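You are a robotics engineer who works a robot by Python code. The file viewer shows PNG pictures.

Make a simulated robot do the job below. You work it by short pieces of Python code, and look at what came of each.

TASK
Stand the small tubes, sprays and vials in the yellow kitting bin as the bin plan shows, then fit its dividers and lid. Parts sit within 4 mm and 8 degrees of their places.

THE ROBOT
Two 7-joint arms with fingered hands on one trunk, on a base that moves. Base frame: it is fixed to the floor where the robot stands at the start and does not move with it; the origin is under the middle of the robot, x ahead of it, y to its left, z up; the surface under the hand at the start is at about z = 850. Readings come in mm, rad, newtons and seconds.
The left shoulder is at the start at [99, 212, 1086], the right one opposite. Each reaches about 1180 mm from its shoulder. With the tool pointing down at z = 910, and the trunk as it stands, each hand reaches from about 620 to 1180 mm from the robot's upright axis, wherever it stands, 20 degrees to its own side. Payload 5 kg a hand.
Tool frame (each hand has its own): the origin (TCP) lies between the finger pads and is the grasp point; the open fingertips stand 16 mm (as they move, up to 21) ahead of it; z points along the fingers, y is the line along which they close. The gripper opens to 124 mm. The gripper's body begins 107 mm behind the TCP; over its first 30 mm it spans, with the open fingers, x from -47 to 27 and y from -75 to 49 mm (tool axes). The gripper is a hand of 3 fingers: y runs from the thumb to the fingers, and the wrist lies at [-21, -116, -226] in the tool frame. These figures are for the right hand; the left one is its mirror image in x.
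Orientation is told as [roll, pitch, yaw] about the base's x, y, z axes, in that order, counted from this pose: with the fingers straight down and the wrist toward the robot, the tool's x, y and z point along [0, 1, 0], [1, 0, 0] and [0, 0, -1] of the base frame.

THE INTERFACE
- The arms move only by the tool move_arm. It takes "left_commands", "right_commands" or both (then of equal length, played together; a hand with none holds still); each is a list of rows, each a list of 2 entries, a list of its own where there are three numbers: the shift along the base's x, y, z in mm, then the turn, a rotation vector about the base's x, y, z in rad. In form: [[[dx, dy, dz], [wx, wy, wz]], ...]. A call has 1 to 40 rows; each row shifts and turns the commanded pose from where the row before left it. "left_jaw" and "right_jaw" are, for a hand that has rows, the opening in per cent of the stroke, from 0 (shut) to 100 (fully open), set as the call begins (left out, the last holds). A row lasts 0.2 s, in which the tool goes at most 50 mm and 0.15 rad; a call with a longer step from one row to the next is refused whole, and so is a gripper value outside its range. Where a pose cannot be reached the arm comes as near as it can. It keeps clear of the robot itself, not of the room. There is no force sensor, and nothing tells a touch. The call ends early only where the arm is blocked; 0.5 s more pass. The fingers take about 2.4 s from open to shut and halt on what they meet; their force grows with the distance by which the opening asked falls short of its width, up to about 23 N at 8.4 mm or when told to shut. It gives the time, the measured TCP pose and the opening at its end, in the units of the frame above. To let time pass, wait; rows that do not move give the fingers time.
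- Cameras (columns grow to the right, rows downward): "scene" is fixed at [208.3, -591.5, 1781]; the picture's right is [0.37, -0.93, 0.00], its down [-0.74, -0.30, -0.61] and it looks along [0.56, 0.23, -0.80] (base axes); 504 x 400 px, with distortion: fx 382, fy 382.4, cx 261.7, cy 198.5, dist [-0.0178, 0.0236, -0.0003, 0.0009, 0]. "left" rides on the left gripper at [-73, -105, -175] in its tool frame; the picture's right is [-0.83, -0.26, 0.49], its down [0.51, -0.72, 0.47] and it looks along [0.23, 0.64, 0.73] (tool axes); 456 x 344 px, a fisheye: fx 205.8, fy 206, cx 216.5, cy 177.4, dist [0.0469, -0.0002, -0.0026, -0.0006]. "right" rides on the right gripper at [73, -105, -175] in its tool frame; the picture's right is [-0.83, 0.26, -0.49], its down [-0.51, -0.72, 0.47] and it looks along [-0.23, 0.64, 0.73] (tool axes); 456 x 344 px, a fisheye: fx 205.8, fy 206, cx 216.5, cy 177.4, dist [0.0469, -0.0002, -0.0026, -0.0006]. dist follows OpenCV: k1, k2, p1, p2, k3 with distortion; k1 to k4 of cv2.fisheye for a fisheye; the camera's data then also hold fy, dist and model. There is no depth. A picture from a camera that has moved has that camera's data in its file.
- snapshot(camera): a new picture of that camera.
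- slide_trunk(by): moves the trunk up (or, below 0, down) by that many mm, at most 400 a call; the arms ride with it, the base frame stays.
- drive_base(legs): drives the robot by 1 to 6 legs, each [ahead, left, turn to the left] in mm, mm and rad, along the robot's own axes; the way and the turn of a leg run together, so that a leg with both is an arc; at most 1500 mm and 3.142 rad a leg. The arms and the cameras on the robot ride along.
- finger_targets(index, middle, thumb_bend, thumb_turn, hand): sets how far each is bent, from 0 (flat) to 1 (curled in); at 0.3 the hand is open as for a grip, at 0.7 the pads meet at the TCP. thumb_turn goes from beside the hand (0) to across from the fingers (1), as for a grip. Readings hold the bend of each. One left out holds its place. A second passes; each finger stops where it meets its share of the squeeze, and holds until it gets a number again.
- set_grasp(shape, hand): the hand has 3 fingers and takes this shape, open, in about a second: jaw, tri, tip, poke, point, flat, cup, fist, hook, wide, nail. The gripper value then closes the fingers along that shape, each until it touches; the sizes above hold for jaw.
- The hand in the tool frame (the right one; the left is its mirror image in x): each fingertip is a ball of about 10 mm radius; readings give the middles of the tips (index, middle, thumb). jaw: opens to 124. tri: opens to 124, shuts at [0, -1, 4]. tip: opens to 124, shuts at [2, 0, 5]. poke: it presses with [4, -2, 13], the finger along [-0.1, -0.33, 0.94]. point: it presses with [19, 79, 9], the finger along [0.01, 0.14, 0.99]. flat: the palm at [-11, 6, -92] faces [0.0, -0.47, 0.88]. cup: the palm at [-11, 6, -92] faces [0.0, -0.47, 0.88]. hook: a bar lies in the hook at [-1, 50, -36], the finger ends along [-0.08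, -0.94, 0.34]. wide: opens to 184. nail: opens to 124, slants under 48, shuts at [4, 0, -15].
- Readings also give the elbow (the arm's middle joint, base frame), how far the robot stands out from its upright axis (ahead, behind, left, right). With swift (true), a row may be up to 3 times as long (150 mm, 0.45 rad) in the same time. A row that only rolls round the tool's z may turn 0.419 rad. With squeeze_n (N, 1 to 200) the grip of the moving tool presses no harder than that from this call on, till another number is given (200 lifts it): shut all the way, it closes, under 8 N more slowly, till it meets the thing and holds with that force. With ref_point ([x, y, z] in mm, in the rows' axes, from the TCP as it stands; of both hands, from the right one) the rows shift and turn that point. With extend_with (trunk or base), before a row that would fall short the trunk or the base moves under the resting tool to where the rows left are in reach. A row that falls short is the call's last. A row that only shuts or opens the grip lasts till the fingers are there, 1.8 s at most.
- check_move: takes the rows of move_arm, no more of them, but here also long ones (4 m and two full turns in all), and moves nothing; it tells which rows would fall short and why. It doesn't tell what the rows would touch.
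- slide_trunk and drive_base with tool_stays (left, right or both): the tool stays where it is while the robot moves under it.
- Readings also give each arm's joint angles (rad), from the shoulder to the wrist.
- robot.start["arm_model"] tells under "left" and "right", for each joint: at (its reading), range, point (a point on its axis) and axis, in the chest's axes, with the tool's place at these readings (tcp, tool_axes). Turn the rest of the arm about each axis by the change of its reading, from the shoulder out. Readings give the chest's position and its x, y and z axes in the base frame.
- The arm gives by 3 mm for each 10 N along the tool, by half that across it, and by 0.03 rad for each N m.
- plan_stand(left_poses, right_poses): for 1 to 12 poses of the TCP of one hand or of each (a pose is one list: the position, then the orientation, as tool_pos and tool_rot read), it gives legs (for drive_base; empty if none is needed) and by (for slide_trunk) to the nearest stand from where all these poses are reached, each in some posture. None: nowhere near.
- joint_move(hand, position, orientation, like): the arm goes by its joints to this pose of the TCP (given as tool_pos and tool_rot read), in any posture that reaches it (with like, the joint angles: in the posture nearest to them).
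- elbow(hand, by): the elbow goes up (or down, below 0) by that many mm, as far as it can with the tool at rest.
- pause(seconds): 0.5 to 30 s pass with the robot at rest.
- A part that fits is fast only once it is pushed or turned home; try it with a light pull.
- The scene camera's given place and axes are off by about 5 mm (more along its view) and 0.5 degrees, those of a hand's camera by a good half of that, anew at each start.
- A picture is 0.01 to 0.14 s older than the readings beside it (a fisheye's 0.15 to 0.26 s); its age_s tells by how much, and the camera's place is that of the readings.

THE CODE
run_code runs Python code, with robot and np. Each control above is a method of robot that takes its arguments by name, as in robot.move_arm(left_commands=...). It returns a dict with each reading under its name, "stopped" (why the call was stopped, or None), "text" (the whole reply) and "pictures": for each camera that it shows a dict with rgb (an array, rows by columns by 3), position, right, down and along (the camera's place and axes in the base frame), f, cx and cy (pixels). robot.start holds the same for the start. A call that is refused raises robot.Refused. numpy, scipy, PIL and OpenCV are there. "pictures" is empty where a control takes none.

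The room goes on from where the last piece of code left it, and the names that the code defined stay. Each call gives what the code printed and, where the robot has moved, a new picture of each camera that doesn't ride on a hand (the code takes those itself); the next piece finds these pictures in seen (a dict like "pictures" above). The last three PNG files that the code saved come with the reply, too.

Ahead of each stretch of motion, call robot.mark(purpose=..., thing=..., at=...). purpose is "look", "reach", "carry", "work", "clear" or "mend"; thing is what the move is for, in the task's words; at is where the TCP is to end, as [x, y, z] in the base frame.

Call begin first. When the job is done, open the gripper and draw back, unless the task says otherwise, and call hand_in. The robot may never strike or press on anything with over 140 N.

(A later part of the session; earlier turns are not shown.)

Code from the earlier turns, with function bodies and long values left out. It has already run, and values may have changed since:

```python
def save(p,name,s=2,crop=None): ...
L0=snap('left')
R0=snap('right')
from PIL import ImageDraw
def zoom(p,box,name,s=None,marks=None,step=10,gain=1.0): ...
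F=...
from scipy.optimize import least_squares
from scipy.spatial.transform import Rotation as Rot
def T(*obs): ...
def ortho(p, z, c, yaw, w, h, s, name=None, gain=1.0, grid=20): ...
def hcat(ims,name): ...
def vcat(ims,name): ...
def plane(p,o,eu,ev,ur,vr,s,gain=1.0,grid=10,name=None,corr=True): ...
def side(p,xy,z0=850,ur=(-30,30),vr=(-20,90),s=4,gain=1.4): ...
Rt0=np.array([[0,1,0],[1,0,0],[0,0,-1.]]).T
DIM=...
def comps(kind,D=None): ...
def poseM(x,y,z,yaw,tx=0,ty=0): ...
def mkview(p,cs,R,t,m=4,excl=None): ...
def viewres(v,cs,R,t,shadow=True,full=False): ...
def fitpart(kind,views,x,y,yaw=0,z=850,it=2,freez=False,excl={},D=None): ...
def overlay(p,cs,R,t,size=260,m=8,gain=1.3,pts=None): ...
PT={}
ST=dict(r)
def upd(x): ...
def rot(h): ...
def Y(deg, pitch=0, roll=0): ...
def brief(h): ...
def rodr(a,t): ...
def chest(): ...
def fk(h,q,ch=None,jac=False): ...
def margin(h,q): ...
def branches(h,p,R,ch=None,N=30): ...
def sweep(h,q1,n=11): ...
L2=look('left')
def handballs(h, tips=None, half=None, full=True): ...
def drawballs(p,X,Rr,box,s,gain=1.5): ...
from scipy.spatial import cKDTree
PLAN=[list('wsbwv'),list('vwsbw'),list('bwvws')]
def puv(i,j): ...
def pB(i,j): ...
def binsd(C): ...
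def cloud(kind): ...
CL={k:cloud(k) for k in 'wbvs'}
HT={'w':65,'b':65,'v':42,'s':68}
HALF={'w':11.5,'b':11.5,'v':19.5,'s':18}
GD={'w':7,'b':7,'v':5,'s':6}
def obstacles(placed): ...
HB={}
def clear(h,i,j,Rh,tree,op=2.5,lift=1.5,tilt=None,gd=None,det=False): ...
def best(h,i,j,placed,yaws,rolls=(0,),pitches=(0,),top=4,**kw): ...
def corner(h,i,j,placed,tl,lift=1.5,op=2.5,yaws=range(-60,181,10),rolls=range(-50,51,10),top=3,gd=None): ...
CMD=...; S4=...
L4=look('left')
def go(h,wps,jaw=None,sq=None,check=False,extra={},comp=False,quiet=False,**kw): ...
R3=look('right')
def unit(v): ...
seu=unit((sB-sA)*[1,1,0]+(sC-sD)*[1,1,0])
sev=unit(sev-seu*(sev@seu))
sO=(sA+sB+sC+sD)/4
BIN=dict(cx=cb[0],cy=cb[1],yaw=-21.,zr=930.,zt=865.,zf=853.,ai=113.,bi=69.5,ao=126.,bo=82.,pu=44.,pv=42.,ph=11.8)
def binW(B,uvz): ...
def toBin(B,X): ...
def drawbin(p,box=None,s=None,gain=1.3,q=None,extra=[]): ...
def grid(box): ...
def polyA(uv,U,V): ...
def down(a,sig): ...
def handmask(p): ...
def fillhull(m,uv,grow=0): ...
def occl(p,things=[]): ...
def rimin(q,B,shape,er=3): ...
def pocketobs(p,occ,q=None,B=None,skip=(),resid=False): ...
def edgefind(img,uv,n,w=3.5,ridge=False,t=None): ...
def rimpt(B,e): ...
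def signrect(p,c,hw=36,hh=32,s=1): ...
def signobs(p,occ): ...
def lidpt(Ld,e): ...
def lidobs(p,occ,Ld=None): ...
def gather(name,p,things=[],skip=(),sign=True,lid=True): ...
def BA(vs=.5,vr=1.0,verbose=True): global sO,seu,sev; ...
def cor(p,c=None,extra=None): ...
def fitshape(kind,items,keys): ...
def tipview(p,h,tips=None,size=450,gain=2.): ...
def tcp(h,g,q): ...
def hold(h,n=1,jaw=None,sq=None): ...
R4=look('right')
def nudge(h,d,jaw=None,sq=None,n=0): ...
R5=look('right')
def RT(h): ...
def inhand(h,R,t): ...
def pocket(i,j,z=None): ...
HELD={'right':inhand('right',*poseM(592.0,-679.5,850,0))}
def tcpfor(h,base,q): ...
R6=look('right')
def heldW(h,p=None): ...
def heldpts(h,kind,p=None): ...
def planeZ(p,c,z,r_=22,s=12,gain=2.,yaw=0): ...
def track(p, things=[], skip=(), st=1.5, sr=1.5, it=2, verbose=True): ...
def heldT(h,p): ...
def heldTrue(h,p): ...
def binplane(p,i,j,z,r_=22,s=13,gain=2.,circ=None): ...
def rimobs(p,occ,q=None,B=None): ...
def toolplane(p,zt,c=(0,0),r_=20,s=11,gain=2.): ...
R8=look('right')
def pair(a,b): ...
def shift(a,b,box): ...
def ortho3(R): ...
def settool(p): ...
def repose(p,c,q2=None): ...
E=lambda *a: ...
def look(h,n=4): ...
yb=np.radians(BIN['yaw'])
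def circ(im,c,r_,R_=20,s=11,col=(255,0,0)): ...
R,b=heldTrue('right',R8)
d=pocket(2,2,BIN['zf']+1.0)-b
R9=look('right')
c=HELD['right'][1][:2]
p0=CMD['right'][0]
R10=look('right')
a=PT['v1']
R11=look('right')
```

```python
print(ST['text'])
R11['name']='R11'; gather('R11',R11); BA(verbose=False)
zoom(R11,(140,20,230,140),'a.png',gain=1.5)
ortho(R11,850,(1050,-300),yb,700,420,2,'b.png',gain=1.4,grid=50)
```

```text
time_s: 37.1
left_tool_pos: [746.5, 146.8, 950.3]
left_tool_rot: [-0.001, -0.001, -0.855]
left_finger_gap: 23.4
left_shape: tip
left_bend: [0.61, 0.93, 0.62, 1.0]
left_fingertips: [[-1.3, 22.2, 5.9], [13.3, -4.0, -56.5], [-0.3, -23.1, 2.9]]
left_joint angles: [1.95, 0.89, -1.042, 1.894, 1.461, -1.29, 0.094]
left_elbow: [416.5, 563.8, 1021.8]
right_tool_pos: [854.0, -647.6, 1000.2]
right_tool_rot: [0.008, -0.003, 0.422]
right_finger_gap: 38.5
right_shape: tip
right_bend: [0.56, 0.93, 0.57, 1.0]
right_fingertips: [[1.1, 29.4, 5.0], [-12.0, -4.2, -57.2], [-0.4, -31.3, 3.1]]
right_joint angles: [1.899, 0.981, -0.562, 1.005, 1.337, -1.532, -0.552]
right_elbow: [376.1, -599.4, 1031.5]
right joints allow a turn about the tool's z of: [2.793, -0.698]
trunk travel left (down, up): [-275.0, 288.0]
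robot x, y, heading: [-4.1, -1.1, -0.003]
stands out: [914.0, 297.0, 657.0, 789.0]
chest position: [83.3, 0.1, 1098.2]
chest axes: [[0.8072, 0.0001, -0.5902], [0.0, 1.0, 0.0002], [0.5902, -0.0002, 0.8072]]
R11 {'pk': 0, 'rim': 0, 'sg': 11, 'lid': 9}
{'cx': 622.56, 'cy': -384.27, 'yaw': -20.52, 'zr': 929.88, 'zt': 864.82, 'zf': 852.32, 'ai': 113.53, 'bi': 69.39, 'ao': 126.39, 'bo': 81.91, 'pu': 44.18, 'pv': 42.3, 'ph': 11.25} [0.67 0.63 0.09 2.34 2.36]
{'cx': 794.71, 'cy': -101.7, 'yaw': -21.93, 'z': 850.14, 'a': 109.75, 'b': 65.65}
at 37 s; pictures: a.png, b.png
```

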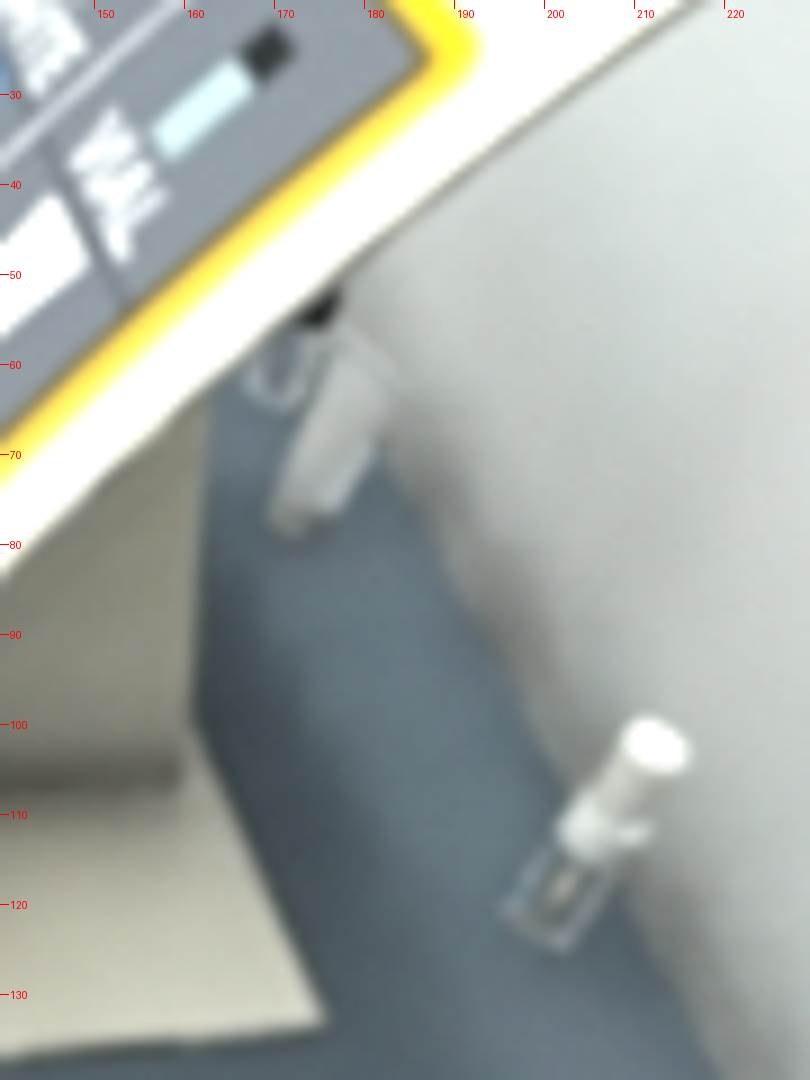

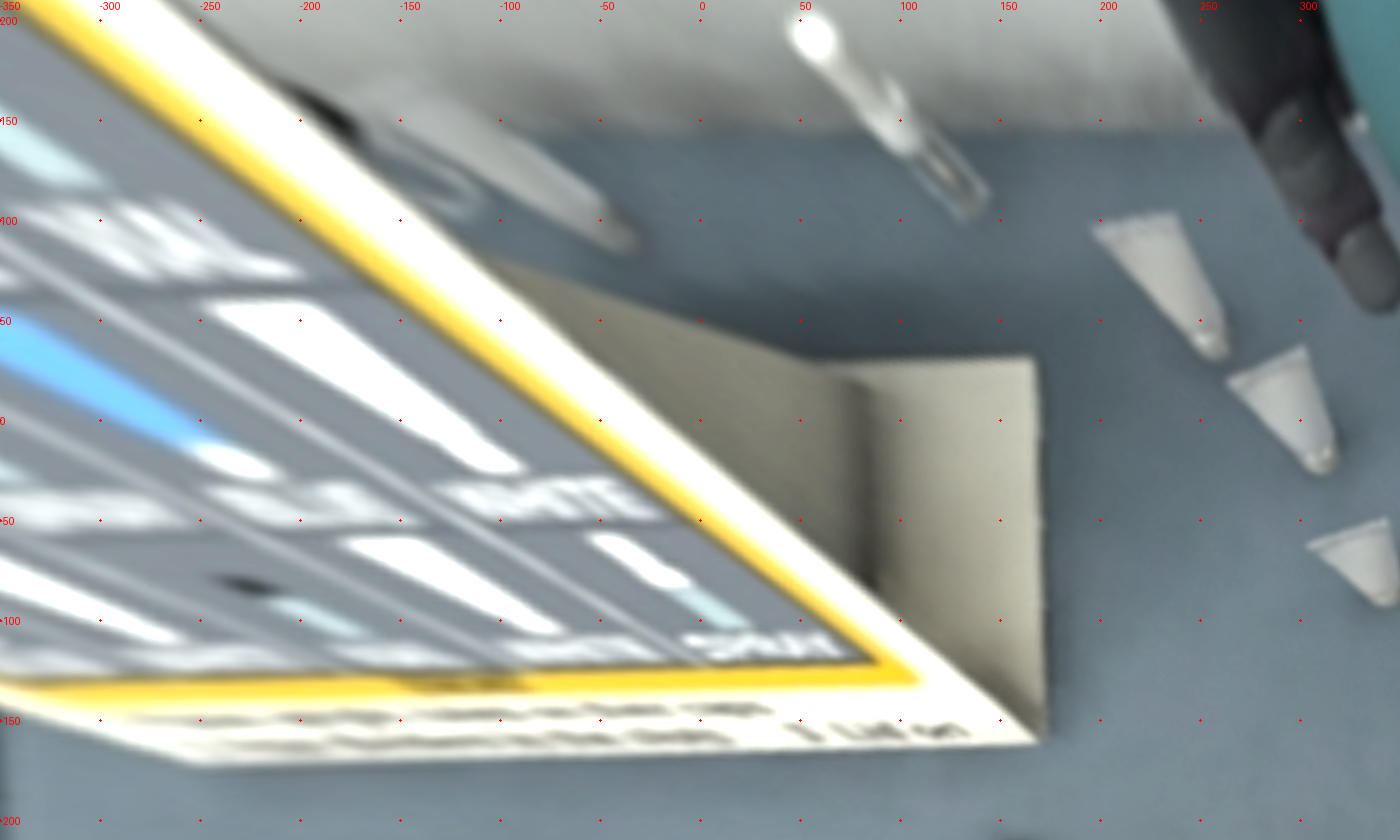

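```python
def W2(u,v,z=850): 
    a=np.array([np.cos(yb),np.sin(yb)]); b=np.array([np.sin(yb),-np.cos(yb)]); p=np.array([1050,-300])+u*b+v*a; return np.array([p[0],p[1],z])
PT['w6']=np.array([*W2(-41,93)[:2],np.radians(100),850]); PT['v3']=np.array([*W2(-120,112)[:2],0,850])
for k,vs in {'w1':(R11,S4,L0),'w2':(R11,S4,L0),'w3':(R11,S4,L0),'v1':(R11,),'b1':(R11,S4,L0,L2),'b2':(R11,R3,S4,L0),'s2':(R11,S4),'w4':(R3,R4,R0,S4),'b3':(R3,R4,R0,S4),'s1':(R3,R4,R0,S4),'w6':(R11,),'s3':(R11,S4,R0),'w5':(L2,L4)}.items():
    PT[k],e=fitpart(k[0],vs,*PT[k][:3],excl={id(p):handmask(p) for p in vs}); print(k,PT[k][:2].round(1),np.degrees(PT[k][2]).round(1),round(e,1))
HT.update(v=43.4,s=68.5,w=65.3,b=65.3); HALF.update(v=18.3,s=17.5); GD.update(v=6); HB.clear()
def opts(i,j):
    d=-np.sign(pB(i,j)[:2]); T=lambda tl: Rot.from_rotvec(np.cross([0,0,1],[*unit(d),0])*np.radians(tl))
    if (i,j)==(0,4): return [(45,-25,T(12))]
    if (i,j)==(2,4): return [(-42,-30,T(4)),(138,35,T(4))]
    if (i,j)==(0,0): return [(-42,35,T(2)),(138,-35,T(2))]
    if (i,j)==(2,0): return [(42,35,T(2))]
    return [(y,0,Rot.identity()) for y in (0,45,90,-45,-90)]
full={(i,j):0 for i in range(3) for j in range(5)}; full.update({(0,0):48,(2,0):-48,(1,4):90})
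for ij in full:
    for y,r_,T_ in opts(*ij):
        c0=clear('right',*ij,T_*Y(y,0,r_),None,tilt=T_)
        if c0<0 and ij!=(0,4): continue
        s={k:round(float(clear('right',*ij,T_*Y(y,0,r_),obstacles({k:full[k]}),tilt=T_,det=True)[1]),1) for k in full if k!=ij and max(abs(k[0]-ij[0]),abs(k[1]-ij[1]))<2}
        print(ij,PLAN[ij[0]][ij[1]],y,r_,'bin',round(c0,1),{k:v for k,v in s.items() if v<7})
```

```text
w1 [ 999.2 -554.6] 78.9 4.9
w2 [ 926.  -584.6] 95.6 5.0
w3 [ 852.6 -591.3] 87.4 5.4
v1 [ 853.8 -648.4] 0.0 4.7
b1 [ 786.6 -363.4] 30.4 7.6
b2 [ 710.8 -593.4] -1.5 7.1
s2 [1106.7 -463.8] 0.0 10.6
w4 [ 479.9 -668. ] -28.8 7.7
b3 [ 475.9 -551.7] 126.0 6.1
s1 [ 561.8 -566.8] 0.0 10.7
w6 [1155.6 -292.2] 78.0 10.8
s3 [915.5  42.1] 0.0 9.4
w5 [739.4 150.4] 33.4 3.5
(0, 0) w -42 35 bin 4.9 {(0, 1): 4.6}
(0, 0) w 138 -35 bin 6.9 {(0, 1): -0.2}
(0, 1) s 90 0 bin 16.5 {(0, 0): 3.0}
(0, 1) s -90 0 bin 13.7 {(0, 0): 4.5}
(0, 2) b 45 0 bin 1.1 {}
(0, 2) b 90 0 bin 16.0 {(0, 1): 4.2}
(0, 2) b -90 0 bin 13.2 {(0, 1): 4.2}
(0, 3) w 45 0 bin 1.1 {(1, 3): 6.0}
(0, 3) w 90 0 bin 16.0 {}
(0, 3) w -90 0 bin 13.2 {}
(0, 4) v 45 -25 bin 2.9 {(0, 3): -10.7, (1, 4): -10.7}
(1, 0) v 0 0 bin 8.6 {(0, 0): -3.4, (2, 0): -4.5}
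(1, 1) w 0 0 bin 30.3 {(0, 1): 2.6, (2, 1): -3.0}
(1, 1) w 45 0 bin 35.8 {(2, 1): 6.0}
(1, 1) w 90 0 bin 29.9 {(1, 2): 4.2}
(1, 1) w -45 0 bin 36.2 {}
(1, 1) w -90 0 bin 31.6 {(1, 2): 4.2}
(1, 2) s 0 0 bin 28.4 {(0, 2): -5.0}
(1, 2) s 45 0 bin 36.1 {}
(1, 2) s 90 0 bin 41.5 {}
(1, 2) s -45 0 bin 35.2 {(0, 2): 6.0}
(1, 2) s -90 0 bin 41.5 {}
(1, 3) b 0 0 bin 30.3 {(0, 3): -2.6, (2, 3): -3.0}
(1, 3) b 45 0 bin 37.3 {(2, 3): 6.0}
(1, 3) b 90 0 bin 31.6 {(1, 2): 4.2, (1, 4): -1.2}
(1, 3) b -45 0 bin 36.2 {(0, 3): 5.3}
(1, 3) b -90 0 bin 29.9 {(1, 2): 4.2, (1, 4): -0.9}
(1, 4) w 0 0 bin 13.5 {(2, 4): 2.4}
(2, 0) b 42 35 bin 4.7 {}
(2, 1) w 90 0 bin 13.2 {}
(2, 1) w -90 0 bin 16.0 {(2, 0): 5.3}
(2, 2) v 90 0 bin 8.1 {(2, 1): -1.3, (2, 3): -0.6}
(2, 2) v -90 0 bin 7.4 {(2, 1): -0.6, (2, 3): -1.3}
(2, 3) w 90 0 bin 13.2 {(2, 4): 4.2}
(2, 3) w -90 0 bin 16.0 {(2, 4): 4.2}
(2, 4) s -42 -30 bin 4.9 {(1, 4): 3.5, (2, 3): 6.7}
(2, 4) s 138 35 bin 2.8 {(1, 4): 4.7}
at 37 s; pictures: none, as the robot has not moved
```

```python
def boxcloud(o,eu,ev,ur,vr,zr,st=4):
    U,V,Z_=np.meshgrid(np.linspace(*ur,int((ur[1]-ur[0])/st)+2),np.linspace(*vr,int((vr[1]-vr[0])/st)+2),np.linspace(*zr,int((zr[1]-zr[0])/st)+2))
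    return np.array([o[0],o[1],0])+U.reshape(-1,1)*eu+V.reshape(-1,1)*ev+Z_.reshape(-1,1)*[0,0,1]
EV=np.array([np.cos(yb),np.sin(yb),0]); EU=np.array([np.sin(yb),-np.cos(yb),0])
def toW2(X): d=np.atleast_2d(X)-[1050,-300,0]; return np.column_stack([d@EU,d@EV,d[:,2]])
PLACED={(2,2):0}; LEFT=set(PT)-{'v2'}
print('rack',toW2(T(*F['rack s1'])[0]).round(),toW2(T(*F['rack s2'])[0]).round())
U,V=np.meshgrid(np.linspace(-212,212,107),np.linspace(-152,152,77)); SIGN=sO+U.reshape(-1,1)*seu+V.reshape(-1,1)*sev
print('sign',toW2([sO-212*seu-152*sev,sO+212*seu-152*sev,sO-212*seu+152*sev,sO+212*seu+152*sev]).round())
zoomcheck=plane(S4,sO,seu,sev,(-240,240),(-180,180),2.5,grid=20); zoomcheck.save('b.png')
RACK=boxcloud(W2(0,0),EU,EV,(452,608),(-228,-72),(870,917))
def worldtree(skip=()):
    P=[CL[k[0]]@Rot.from_euler('z',PT[k][2]).as_matrix().T+[PT[k][0],PT[k][1],850] for k in LEFT if k not in skip]
    return cKDTree(np.vstack(P+[SIGN,RACK]))
def binsdW(X):
    b=toBin(BIN,X); C=np.column_stack([b[:,1],-b[:,0],b[:,2]]); out=np.hypot(np.maximum(np.abs(b[:,0])-126.5,0),np.maximum(np.abs(b[:,1])-82,0))
    return np.where(out>0,np.hypot(out,np.maximum(b[:,2]-930,0)),binsd(C))
def handclear(h,t,q,half,skip=(),tree=None):
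    C,Rr=handballs(h,half=half); X=C@(q.as_matrix()@Rt0).T+t; tree=tree or worldtree(skip)
    return dict(things=round((tree.query(X)[0]-Rr).min(),1),bin=round((binsdW(X)-Rr).min(),1),table=round((X[:,2]-850-Rr).min(),1),wall=round((146-toW2(X)[:,1]-Rr).min(),1))
G={'right':np.array([1.0,-1.0,4.]),'left':np.array([-1.0,-1.0,4.])}
a=PT['v1']
for y in(0,12,24,36): q=Y(y,0,-25); print(y,handclear('right',tcp('right',[a[0],a[1],887.4],q),q,30,['v1']))
```

```text
rack [[461. -98. 884.]] [[ 461. -225.  882.]]
sign [[-250. -173.  848.]
 [ 174. -163.  850.]
 [-255.  -22. 1111.]
 [ 169.  -11. 1113.]]
0 {'things': np.float64(29.0), 'bin': np.float64(100.0), 'table': np.float64(26.5), 'wall': np.float64(161.6)}
12 {'things': np.float64(28.6), 'bin': np.float64(89.6), 'table': np.float64(26.5), 'wall': np.float64(169.3)}
24 {'things': np.float64(21.6), 'bin': np.float64(85.1), 'table': np.float64(26.5), 'wall': np.float64(176.3)}
36 {'things': np.float64(13.2), 'bin': np.float64(94.3), 'table': np.float64(26.5), 'wall': np.float64(181.5)}
at 37 s; pictures: b.png
```

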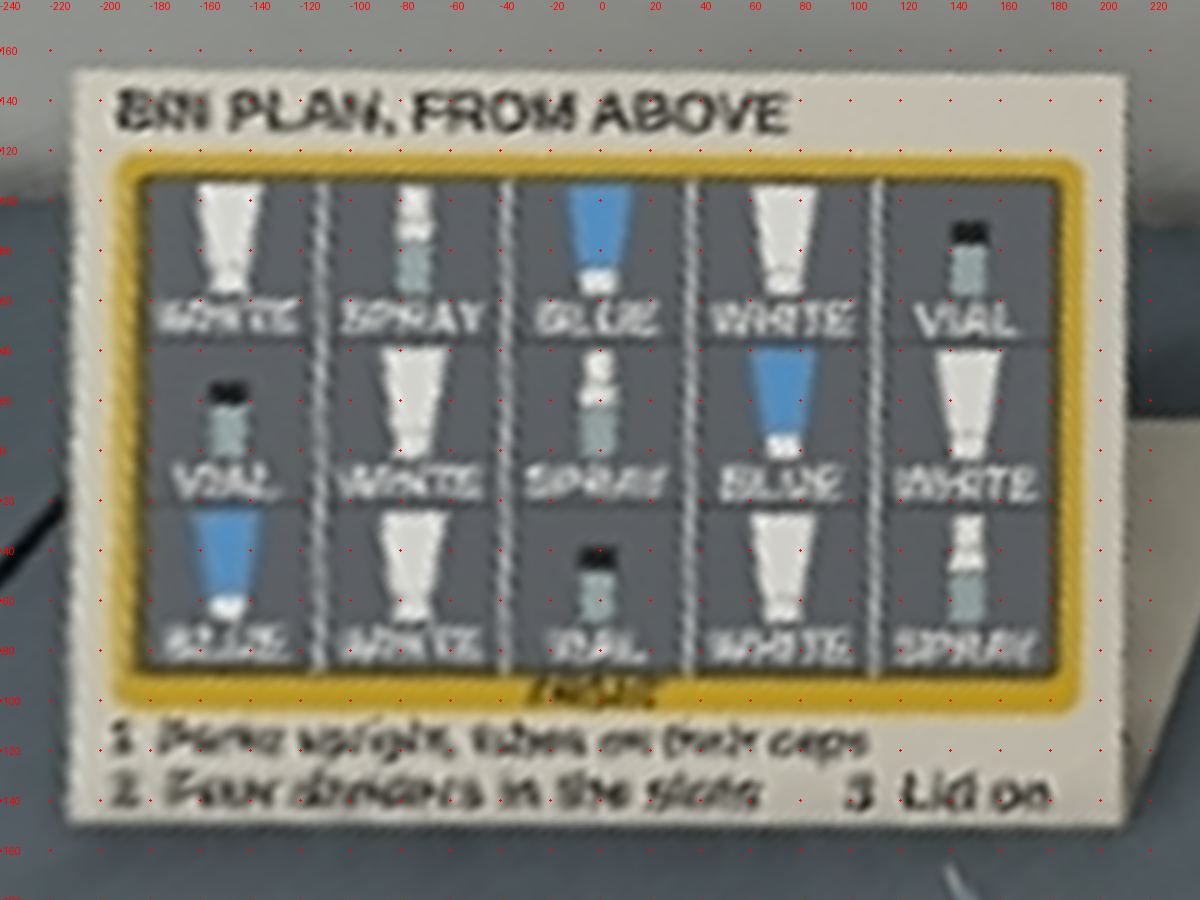

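```python
def tiltto(i,j,deg):
    d=binW(BIN,[[0,0,0]])[0]-binW(BIN,[[*np.sign(puv(i,j)),0]])[0]; return Rot.from_rotvec(np.cross([0,0,1],unit(d))*np.radians(deg))
qg=Y(15,0,-25); tg=tcp('right',[a[0],a[1],887.4],qg)
qp=tiltto(0,4,11)*Y(BIN['yaw']+46,0,-25); tpl=pocket(0,4,895)
go('right',[(tg+[0,0,45],qg),(tg,qg),(tg+[0,0,110],qg),(tpl+[0,0,100],qp),(tpl,qp)],check=True)
print(branches('right',tpl,qp,N=8))
robot.mark(purpose='reach',thing='vial',at=tg.tolist())
go('right',[(tg+[0,0,45],qg),(tg+[0,0,22],qg)],v=30)
R12=look('right'); a2,e=fitpart('v',[R12],a[0],a[1],excl={id(R12):handmask(R12)}); print(a2,a,e)
overlay(R12,comps('v'),*poseM(a2[0],a2[1],850,0),size=800,m=20,gain=1.8).save('a.png'); save(R12,'b.png',3)
```

```text
16 every row is in reach
[(array([ 0.54819662,  2.09075646, -0.19959226,  2.31771565, -2.44408316,  0.71289564, -2.38894798]), np.float64(0.19555435370737584), array([ 153.68866311, -630.43759684, 1314.03942343])), (array([ 0.84784004,  0.76174978,  0.27101901,  2.31776843, -2.53067559,  1.7077715 ,  2.72007812]), np.float64(0.19550156553142672), array([ 206.12564529, -548.67502999,  762.01763986])), (array([ 0.69018787,  1.81570838, -0.18295114,  2.31803269,  0.80027049, -0.91883852,  0.45227055]), np.float64(0.19523730766988256), array([ 128.19131692, -677.40080044, 1197.7652714 ])), (array([ 1.40324028,  1.6118436 , -0.77734345,  2.3180837 ,  0.82179969, -1.08673512,  0.26386162]), np.float64(0.19518629594212156), array([ 121.6552815 , -690.6912045 , 1100.08536003])), (array([-0.1220733 ,  1.53002993,  0.78057402,  2.31767647, -2.31995291,  1.13275624, -2.92635242]), np.float64(0.07561758254405149), array([ 121.88269661, -690.68725059, 1072.99915643])), (array([ 1.62074107, -0.40109909,  0.98947606,  2.31802066,  2.70411615,  1.86843928,  1.20411115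]), np.float64(0.00033090634166377253), array([488.09643598, -52.31622095, 854.48178656]))]
right t 38.6 [854.7, -646.9, 914.0] [-24.9  -0.1  15.1] gap 38.5 tips [[1.1, 29.4, 5.0], [-12.0, -4.2, -57.2], [-0.4, -31.3, 3.1]] q [1.621, 1.126, -0.649, 1.443, 0.977, -1.206, -0.257] elb [306.2, -632.7, 987.8]  
   err [0.2 0.5 0.6] [ 0.09 -0.04  0.07]
[ 851.02635126 -647.13863202    0.          850.        ] [ 853.76857926 -648.36757444    0.          850.        ] 5.8937258132988495
at 39 s; pictures: scene, a.png, b.png
```

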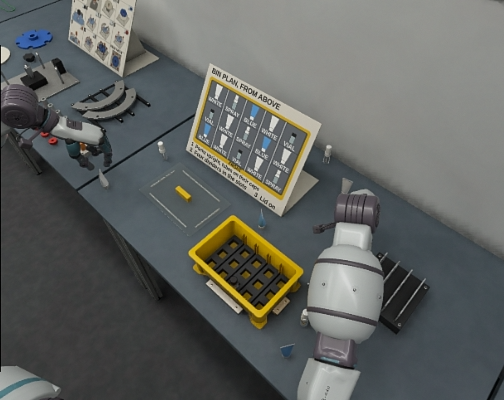

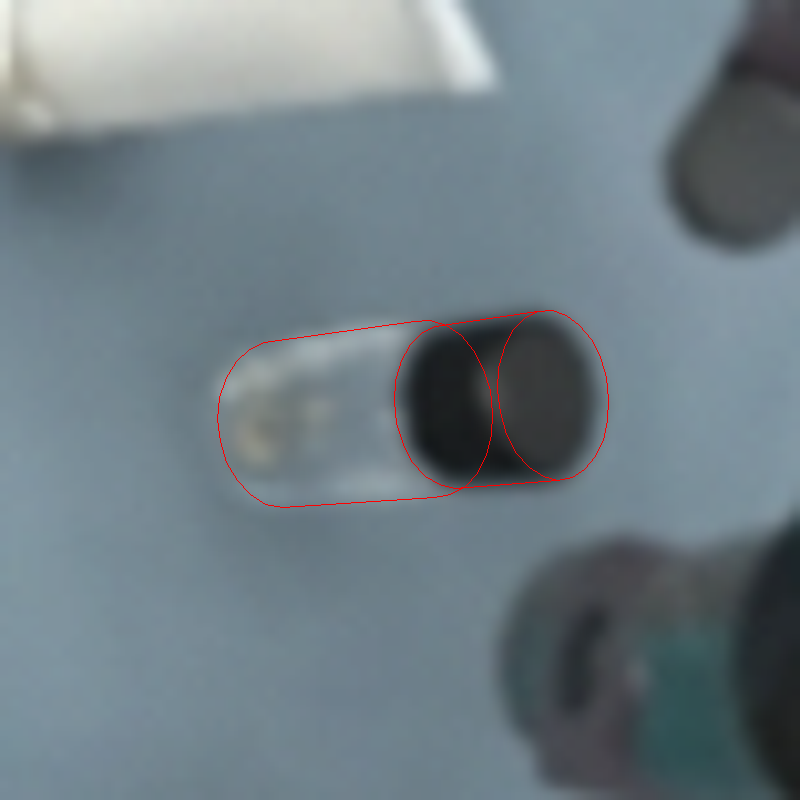

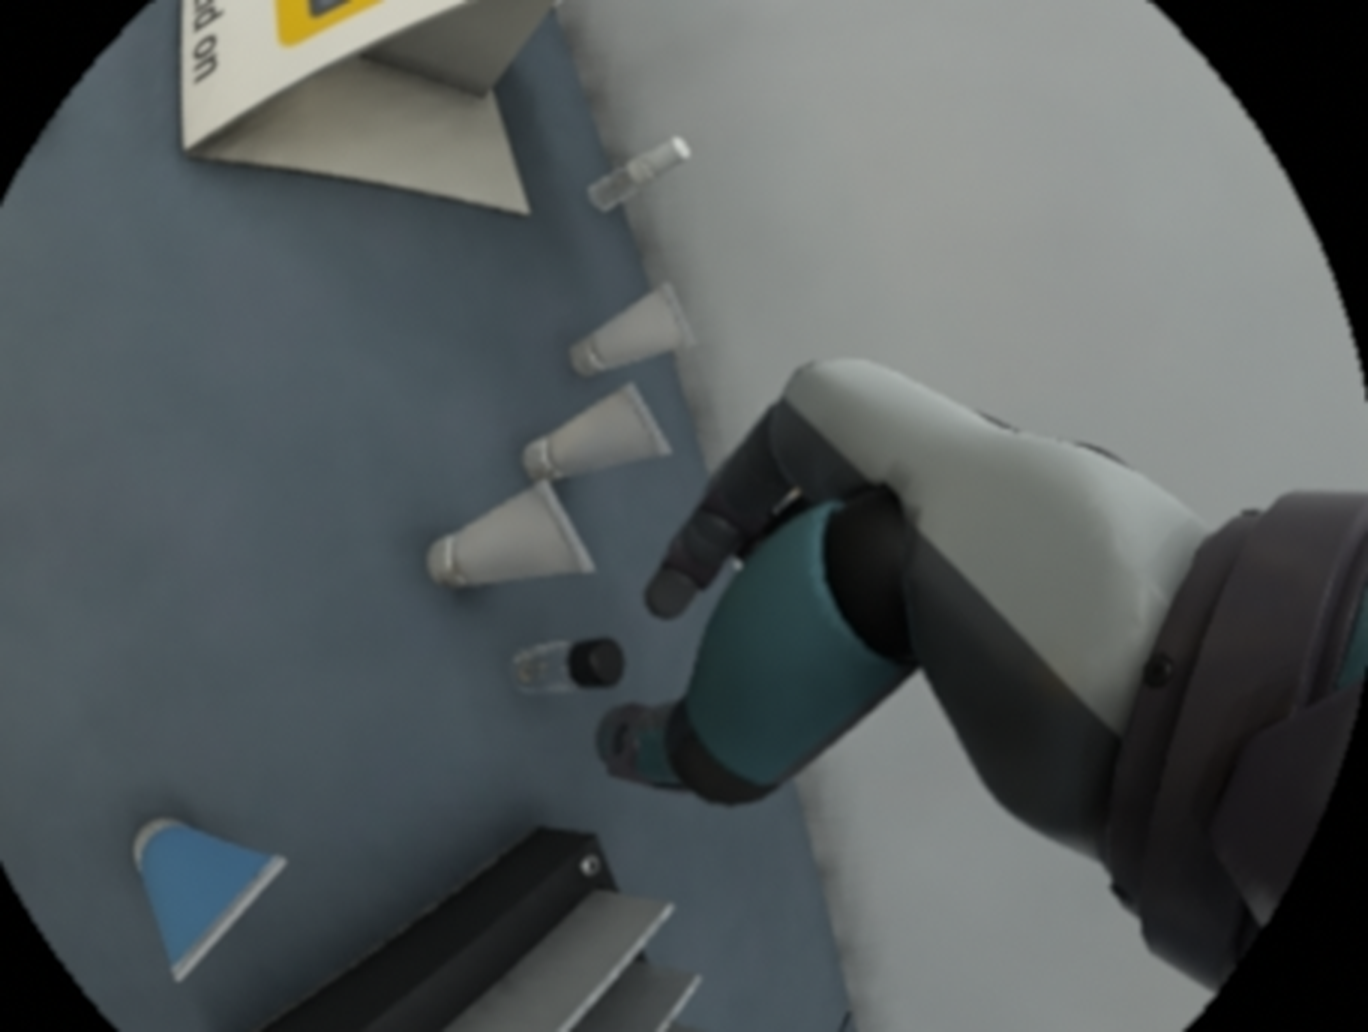

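```python
def fitshape(kind,items,keys,fz=True):
    name={'w':'tube','b':'tube','v':'vial','s':'spray'}[kind]; D0=dict(DIM[name]); n=len(keys)
    VS=[[mkview(p,comps(k[0]),*poseM(PT[k][0],PT[k][1],850,PT[k][2]),excl=handmask(p)) for p in vs] for k,vs in items]
    def f(a):
        a=a-100; D=dict(D0,**{k:D0[k]+a[i] for i,k in enumerate(keys)}); cs=comps(kind,D); r=[]
        for m,(k,vs) in enumerate(items):
            d=a[n+3*m:n+3*m+3]; R,t=poseM(PT[k][0]+d[0],PT[k][1]+d[1],850+a[-1]*fz,PT[k][2]+np.radians(4*d[2])*(kind in 'wb'))
            r+=[viewres(v,cs,R,t) for v in VS[m]]
        return np.concatenate(r+[a[:n]*2])
    s=least_squares(f,np.full(n+3*len(items)+1,100.),diff_step=2e-3,loss='soft_l1',f_scale=6,max_nfev=15); a=s.x-100
    D=dict(D0,**{k:round(float(D0[k]+a[i]),2) for i,k in enumerate(keys)}); print(D,'z',850+a[-1])
    for m,(k,vs) in enumerate(items):
        d=a[n+3*m:n+3*m+3]; print(k,(PT[k]+[d[0],d[1],np.radians(4*d[2])*(kind in 'wb'),0]).round(2))
    return D
fitshape('v',[('v1',(R11,R12,S4,L0))],['H','r','hc'])
fitshape('w',[('w3',(R11,R12,S4,L0)),('b2',(R11,R12,R3,S4,L0))],['H','W','rc','hc','rb'])
hcat([side(R12,PT[k],ur=(-25,25),vr=(-15,80),s=7,gain=1.6) for k in('w3','w2','v1','s2')],'a.png')
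```

```text
{'H': 46.9, 'r': 9.55, 'hc': 12.18} z 841.4838921038037
v1 [ 854.43 -649.32    0.    850.  ]
{'H': 67.04, 'W': 15.99, 'rc': 9.67, 'hc': 17.65, 'rb': 10.35, 'hk': 5} z 847.7166330553782
w3 [ 853.36 -591.57    1.53  850.  ]
b2 [ 709.33 -593.     -0.04  850.  ]
at 39 s; pictures: a.png
```

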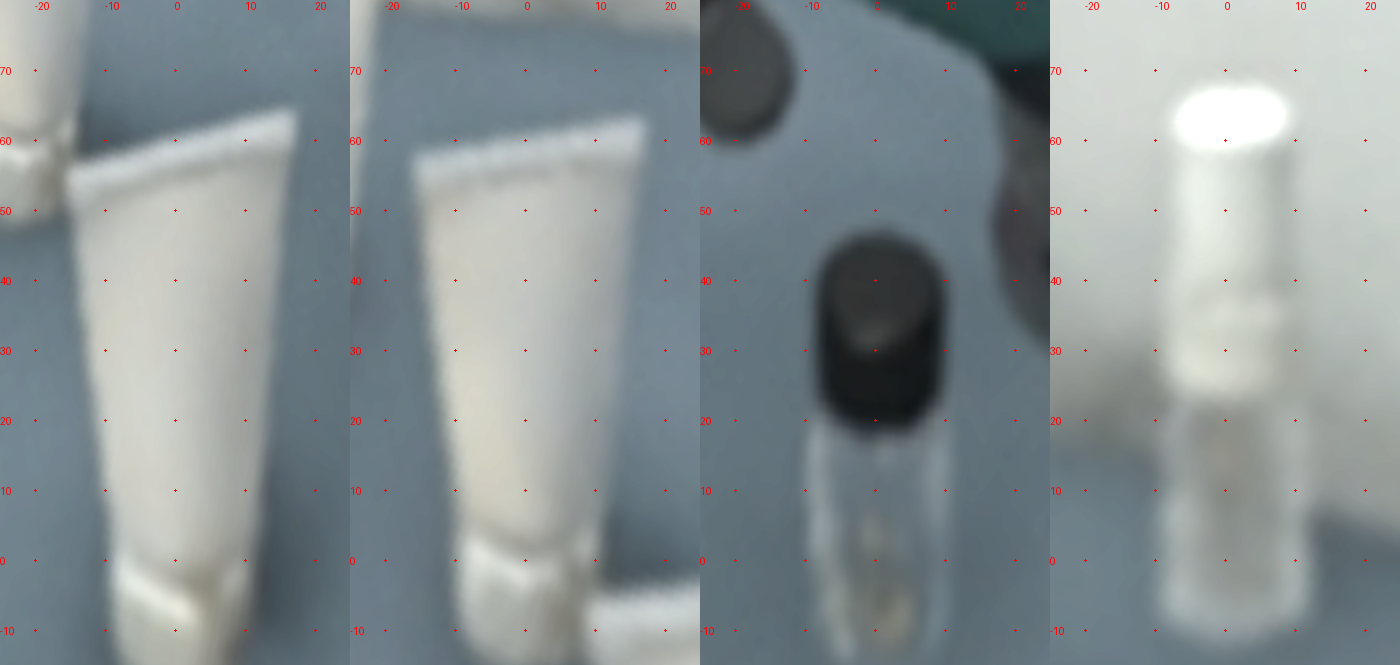

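```python
R13=look('right'); print(R13['age_s'],R12['age_s'],R13['readpos']-CMD['right'][0],R12['readpos']-CMD['right'][0])
print(shift(R12,R13,(140,150,205,235)))
occ=occl(R13); print(signobs(R13,occ))
print(ST['text'])
x=robot.check_move(right_commands=[[[0,0,0],[0,0,0]]]); print(x['text'])
print(fk('right',ST['right_joint angles'])[0])
hcat([overlay(p,comps('w'),*poseM(*PT['w3'][:2],850,PT['w3'][2]),size=460,m=10,gain=1.8) for p in(R11,R12,R13)],'a.png')
```

```text
0.202 0.202 [-0.16027832  1.08697937 -0.03586823] [-0.16027832  1.08697937 -0.03586823]
(array([0., 0.], dtype=float32), 1.0)
[]
time_s: 38.6
left_tool_pos: [746.8, 147.0, 950.1]
left_tool_rot: [-0.001, -0.001, -0.855]
left_finger_gap: 23.4
left_shape: tip
left_bend: [0.61, 0.93, 0.62, 1.0]
left_fingertips: [[-1.3, 22.2, 5.9], [13.3, -4.0, -56.5], [-0.3, -23.1, 2.9]]
left_joint angles: [1.943, 0.892, -1.044, 1.894, 1.459, -1.285, 0.093]
left_elbow: [418.4, 561.7, 1026.9]
right_tool_pos: [854.7, -646.9, 914.0]
right_tool_rot: [-0.435, -0.001, 0.263]
right_finger_gap: 38.5
right_shape: tip
right_bend: [0.56, 0.93, 0.57, 1.0]
right_fingertips: [[1.1, 29.4, 5.0], [-12.0, -4.2, -57.2], [-0.4, -31.3, 3.1]]
right_joint angles: [1.621, 1.126, -0.649, 1.443, 0.977, -1.206, -0.257]
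right_elbow: [306.2, -632.7, 987.8]
right joints allow a turn about the tool's z of: [1.92, -2.443]
trunk travel left (down, up): [-275.0, 288.0]
robot x, y, heading: [-4.1, -1.1, -0.003]
stands out: [909.0, 297.0, 658.0, 728.0]
chest position: [82.9, 1.0, 1101.5]
chest axes: [[0.8087, 0.0001, -0.5882], [0.0, 1.0, 0.0001], [0.5882, -0.0001, 0.8087]]
every row is in reach
right fingertips at the last pose, as now bent (base frame): [[883.0, -641.0, 909.0], [847.0, -635.0, 971.0], [825.0, -656.0, 911.0]]
[ 855.21706754 -646.71198032  915.10879693]
at 39 s; pictures: scene, a.png
```

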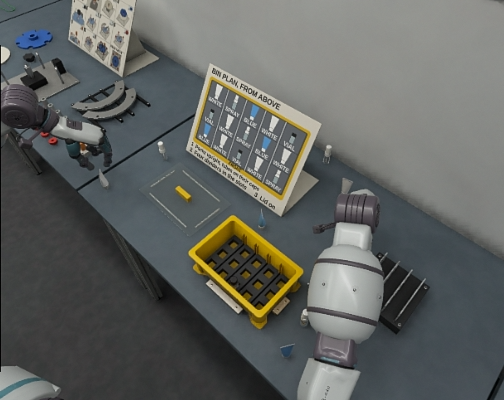

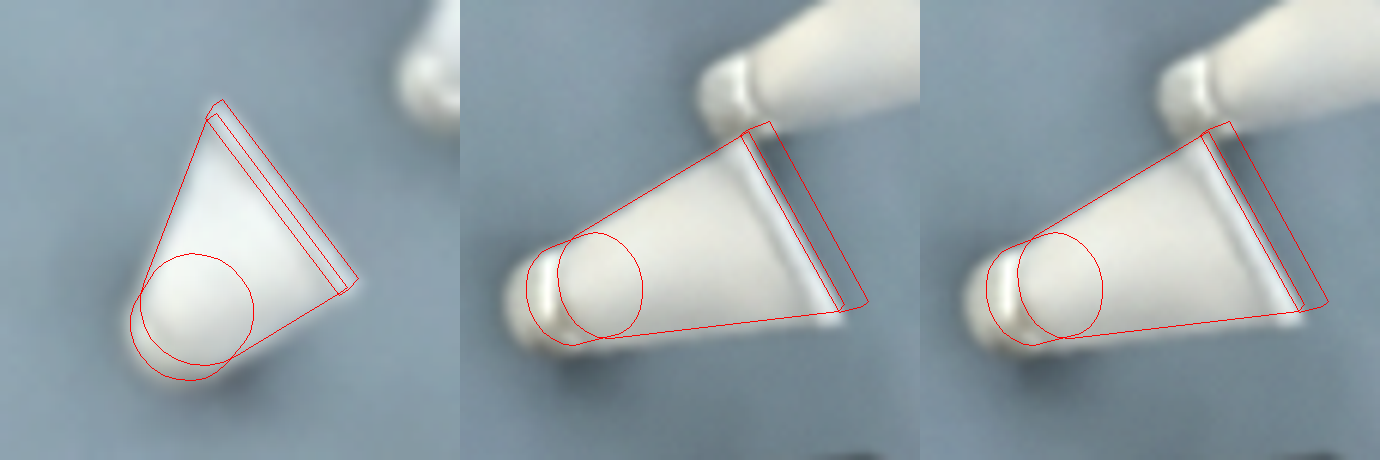

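```python
upd(robot.pause(seconds=0.5)); brief('right')
R13=look('right'); print(shift(R12,R13,(140,150,205,235)))
print(fitpart('v',[R13],a[0],a[1],excl={id(R13):handmask(R13)}))
```

```text
right t 39.1 [854.2, -647.0, 915.9] [-24.9   0.   15.1] gap 38.5 tips [[1.1, 29.4, 5.0], [-12.0, -4.2, -57.2], [-0.4, -31.3, 3.1]] q [1.621, 1.126, -0.649, 1.442, 0.979, -1.206, -0.258] elb [303.7, -636.0, 991.4]  
(array([ 2.77, -0.61], dtype=float32), 0.94)
(array([ 854.53198098, -650.00795156,    0.        ,  850.        ]), np.float64(5.510212103527096))
at 39 s; pictures: scene
```

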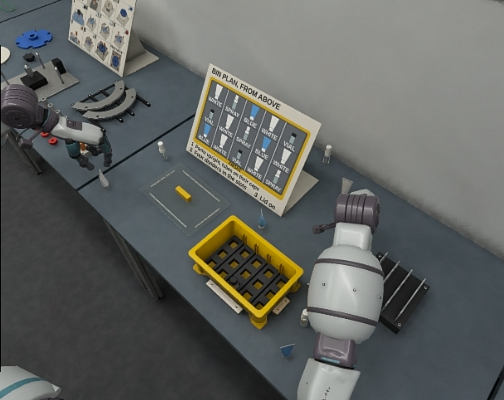

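```python
_look=look
def look(h,n=4,wait=True):
    if wait: upd(robot.pause(seconds=0.5))
    return _look(h,n)
fitshape('v',[('v1',(R11,R13,S4,L0))],['H','r','hc'],fz=False)
fitshape('w',[('w3',(R11,R13,S4,L0)),('w2',(R11,R13,S4,L0)),('b2',(R11,R13,R3,S4,L0))],['H','W'],fz=False)
hcat([side(R13,PT[k],ur=(-25,25),vr=(-15,80),s=7,gain=1.6) for k in('w3','w2','v1','s2')],'a.png')
```

```text
{'H': 44.4, 'r': 9.31, 'hc': 12.11} z 850.0
v1 [ 852.57 -648.31    0.    850.  ]
{'H': 65.51, 'W': 15.75, 'rc': 9.6, 'hc': 11, 'rb': 10.2, 'hk': 5} z 850.0
w3 [ 851.16 -591.75    1.55  850.  ]
w2 [ 925.06 -585.14    1.68  850.  ]
b2 [ 709.61 -594.19   -0.04  850.  ]
at 39 s; pictures: a.png
```

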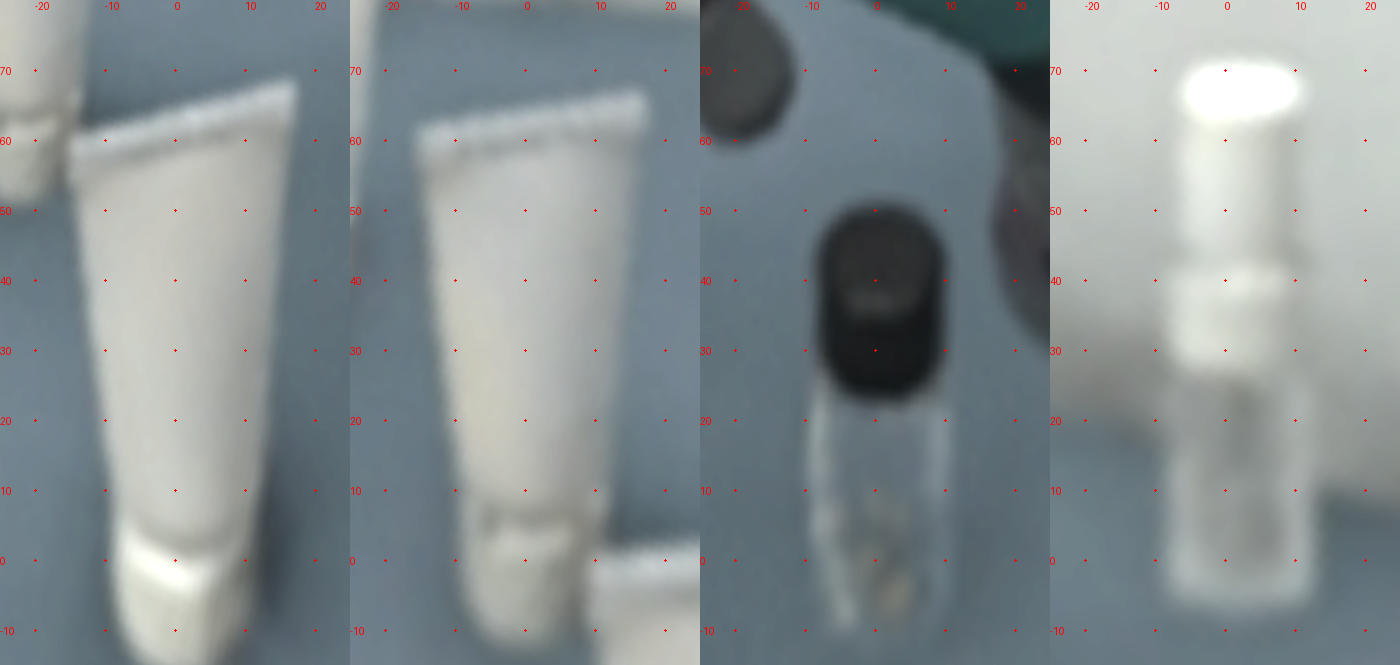

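```python
DIM['vial']=dict(H=43.8,r=9.25,hc=12.5); DIM['tube']=dict(H=65.0,W=16.2,rc=9.8,hc=12,rb=10.2,hk=5)
PT['v1'][:2]=(853.5,-649.0); a=PT['v1']
tg=tcp('right',[a[0],a[1],887.6],qg)
go('right',[(tg,qg)],v=15,ease=(),end=(.5,))
hold('right',6,jaw=0,sq=8)
Rg=look('right',wait=False)
def sethold(h,R,t):
    Rt=rot(h).as_matrix()@Rt0; HELD[h]=(Rt.T@R,Rt.T@(t-CMD[h][0]))
sethold('right',*poseM(a[0],a[1],850,0)); LEFT.discard('v1')
overlay(Rg,comps('v'),*heldW('right',Rg),size=700,gain=2).save('a.png')
```

```text
right t 39.9 [855.0, -647.3, 892.9] [-24.9   0.   15.1] gap 38.5 tips [[1.1, 29.4, 5.0], [-12.0, -4.2, -57.2], [-0.4, -31.3, 3.1]] q [1.587, 1.127, -0.649, 1.443, 0.972, -1.173, -0.25] elb [297.3, -636.5, 983.7]  
   err [0.7 0.7 1.3] [0.13 0.03 0.13]
right t 42.1 [855.1, -647.1, 892.5] [-24.9   0.   15.1] gap 13.7 tips [[3.0, 12.6, 5.6], [-11.6, -3.5, -67.8], [0.2, -21.3, 2.5]] q [1.585, 1.127, -0.649, 1.443, 0.972, -1.171, -0.25] elb [297.3, -636.5, 983.7]  
   err [0.8 0.9 0.9]
at 42 s; pictures: scene, a.png
```

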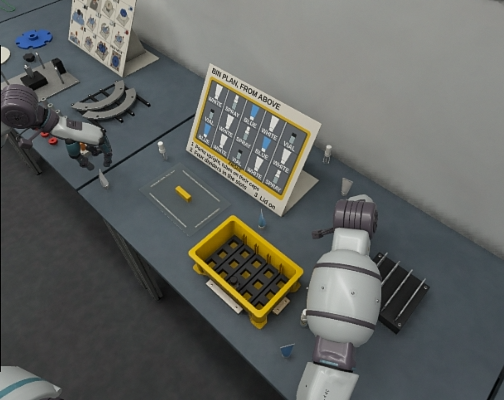

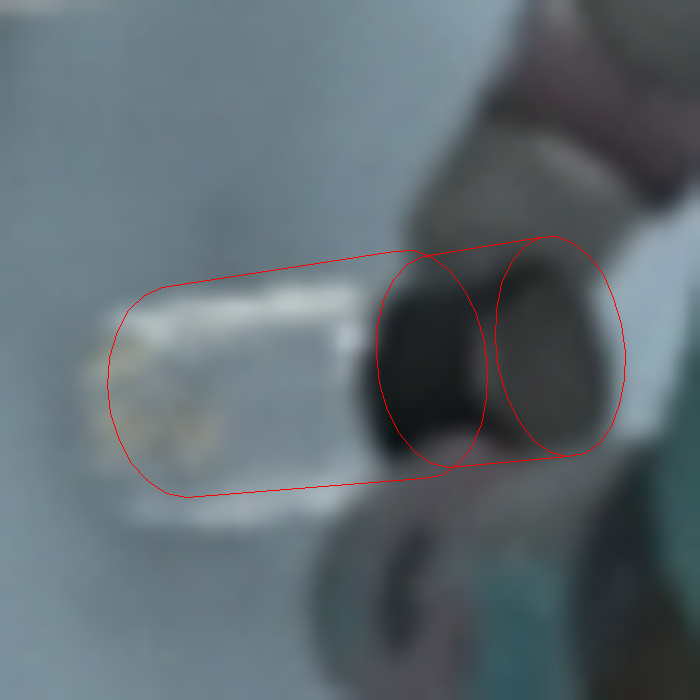

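```python
HELD['right']=(HELD['right'][0],HELD['right'][1]+[0,-3,0])
Tl=tiltto(0,4,11); qp=Tl*Y(BIN['yaw']+46,0,-25); axis=Tl.apply([0,0,1])
base=pocket(0,4,BIN['zf']+8)-axis*4.5      # foot centre when let go
t=tcpfor('right',base,qp); p0=CMD['right'][0]
robot.mark(purpose='carry',thing='vial',at=t.tolist())
go('right',[(p0+[0,0,50],None),(p0+[-15,15,112],None),(t+axis*12+[0,0,92],qp),(t+axis*20+[0,0,25],qp)],v=42)
Rh=look('right'); track(Rh,things=[heldpts('right','v',Rh)],skip=[(2,2)],st=.8,sr=1)
overlay(Rh,comps('v'),*heldTrue('right',Rh),size=700,gain=1.8).save('a.png'); drawbin(Rh,s=4).save('b.png')
```

```text
right t 44.9 [630.5, -467.7, 942.6] [-36.    0.2  25.4] gap 13.6 tips [[3.0, 12.6, 5.6], [-12.3, -2.7, -71.7], [0.2, -21.3, 2.5]] q [1.407, 1.571, -0.649, 2.327, 0.915, -1.199, 0.208] elb [130.7, -691.1, 1095.5]  
   err [0.6 1.7 1.4] [-0.    0.04 -0.03]
track pk 10 rim 46 rms 1.12 tcp [ 630.3 -466.9  940.9] minus read [ 0.4  2.5 -0.4] [-0.09 -0.13  0.05]
at 45 s; pictures: scene, a.png, b.png
```

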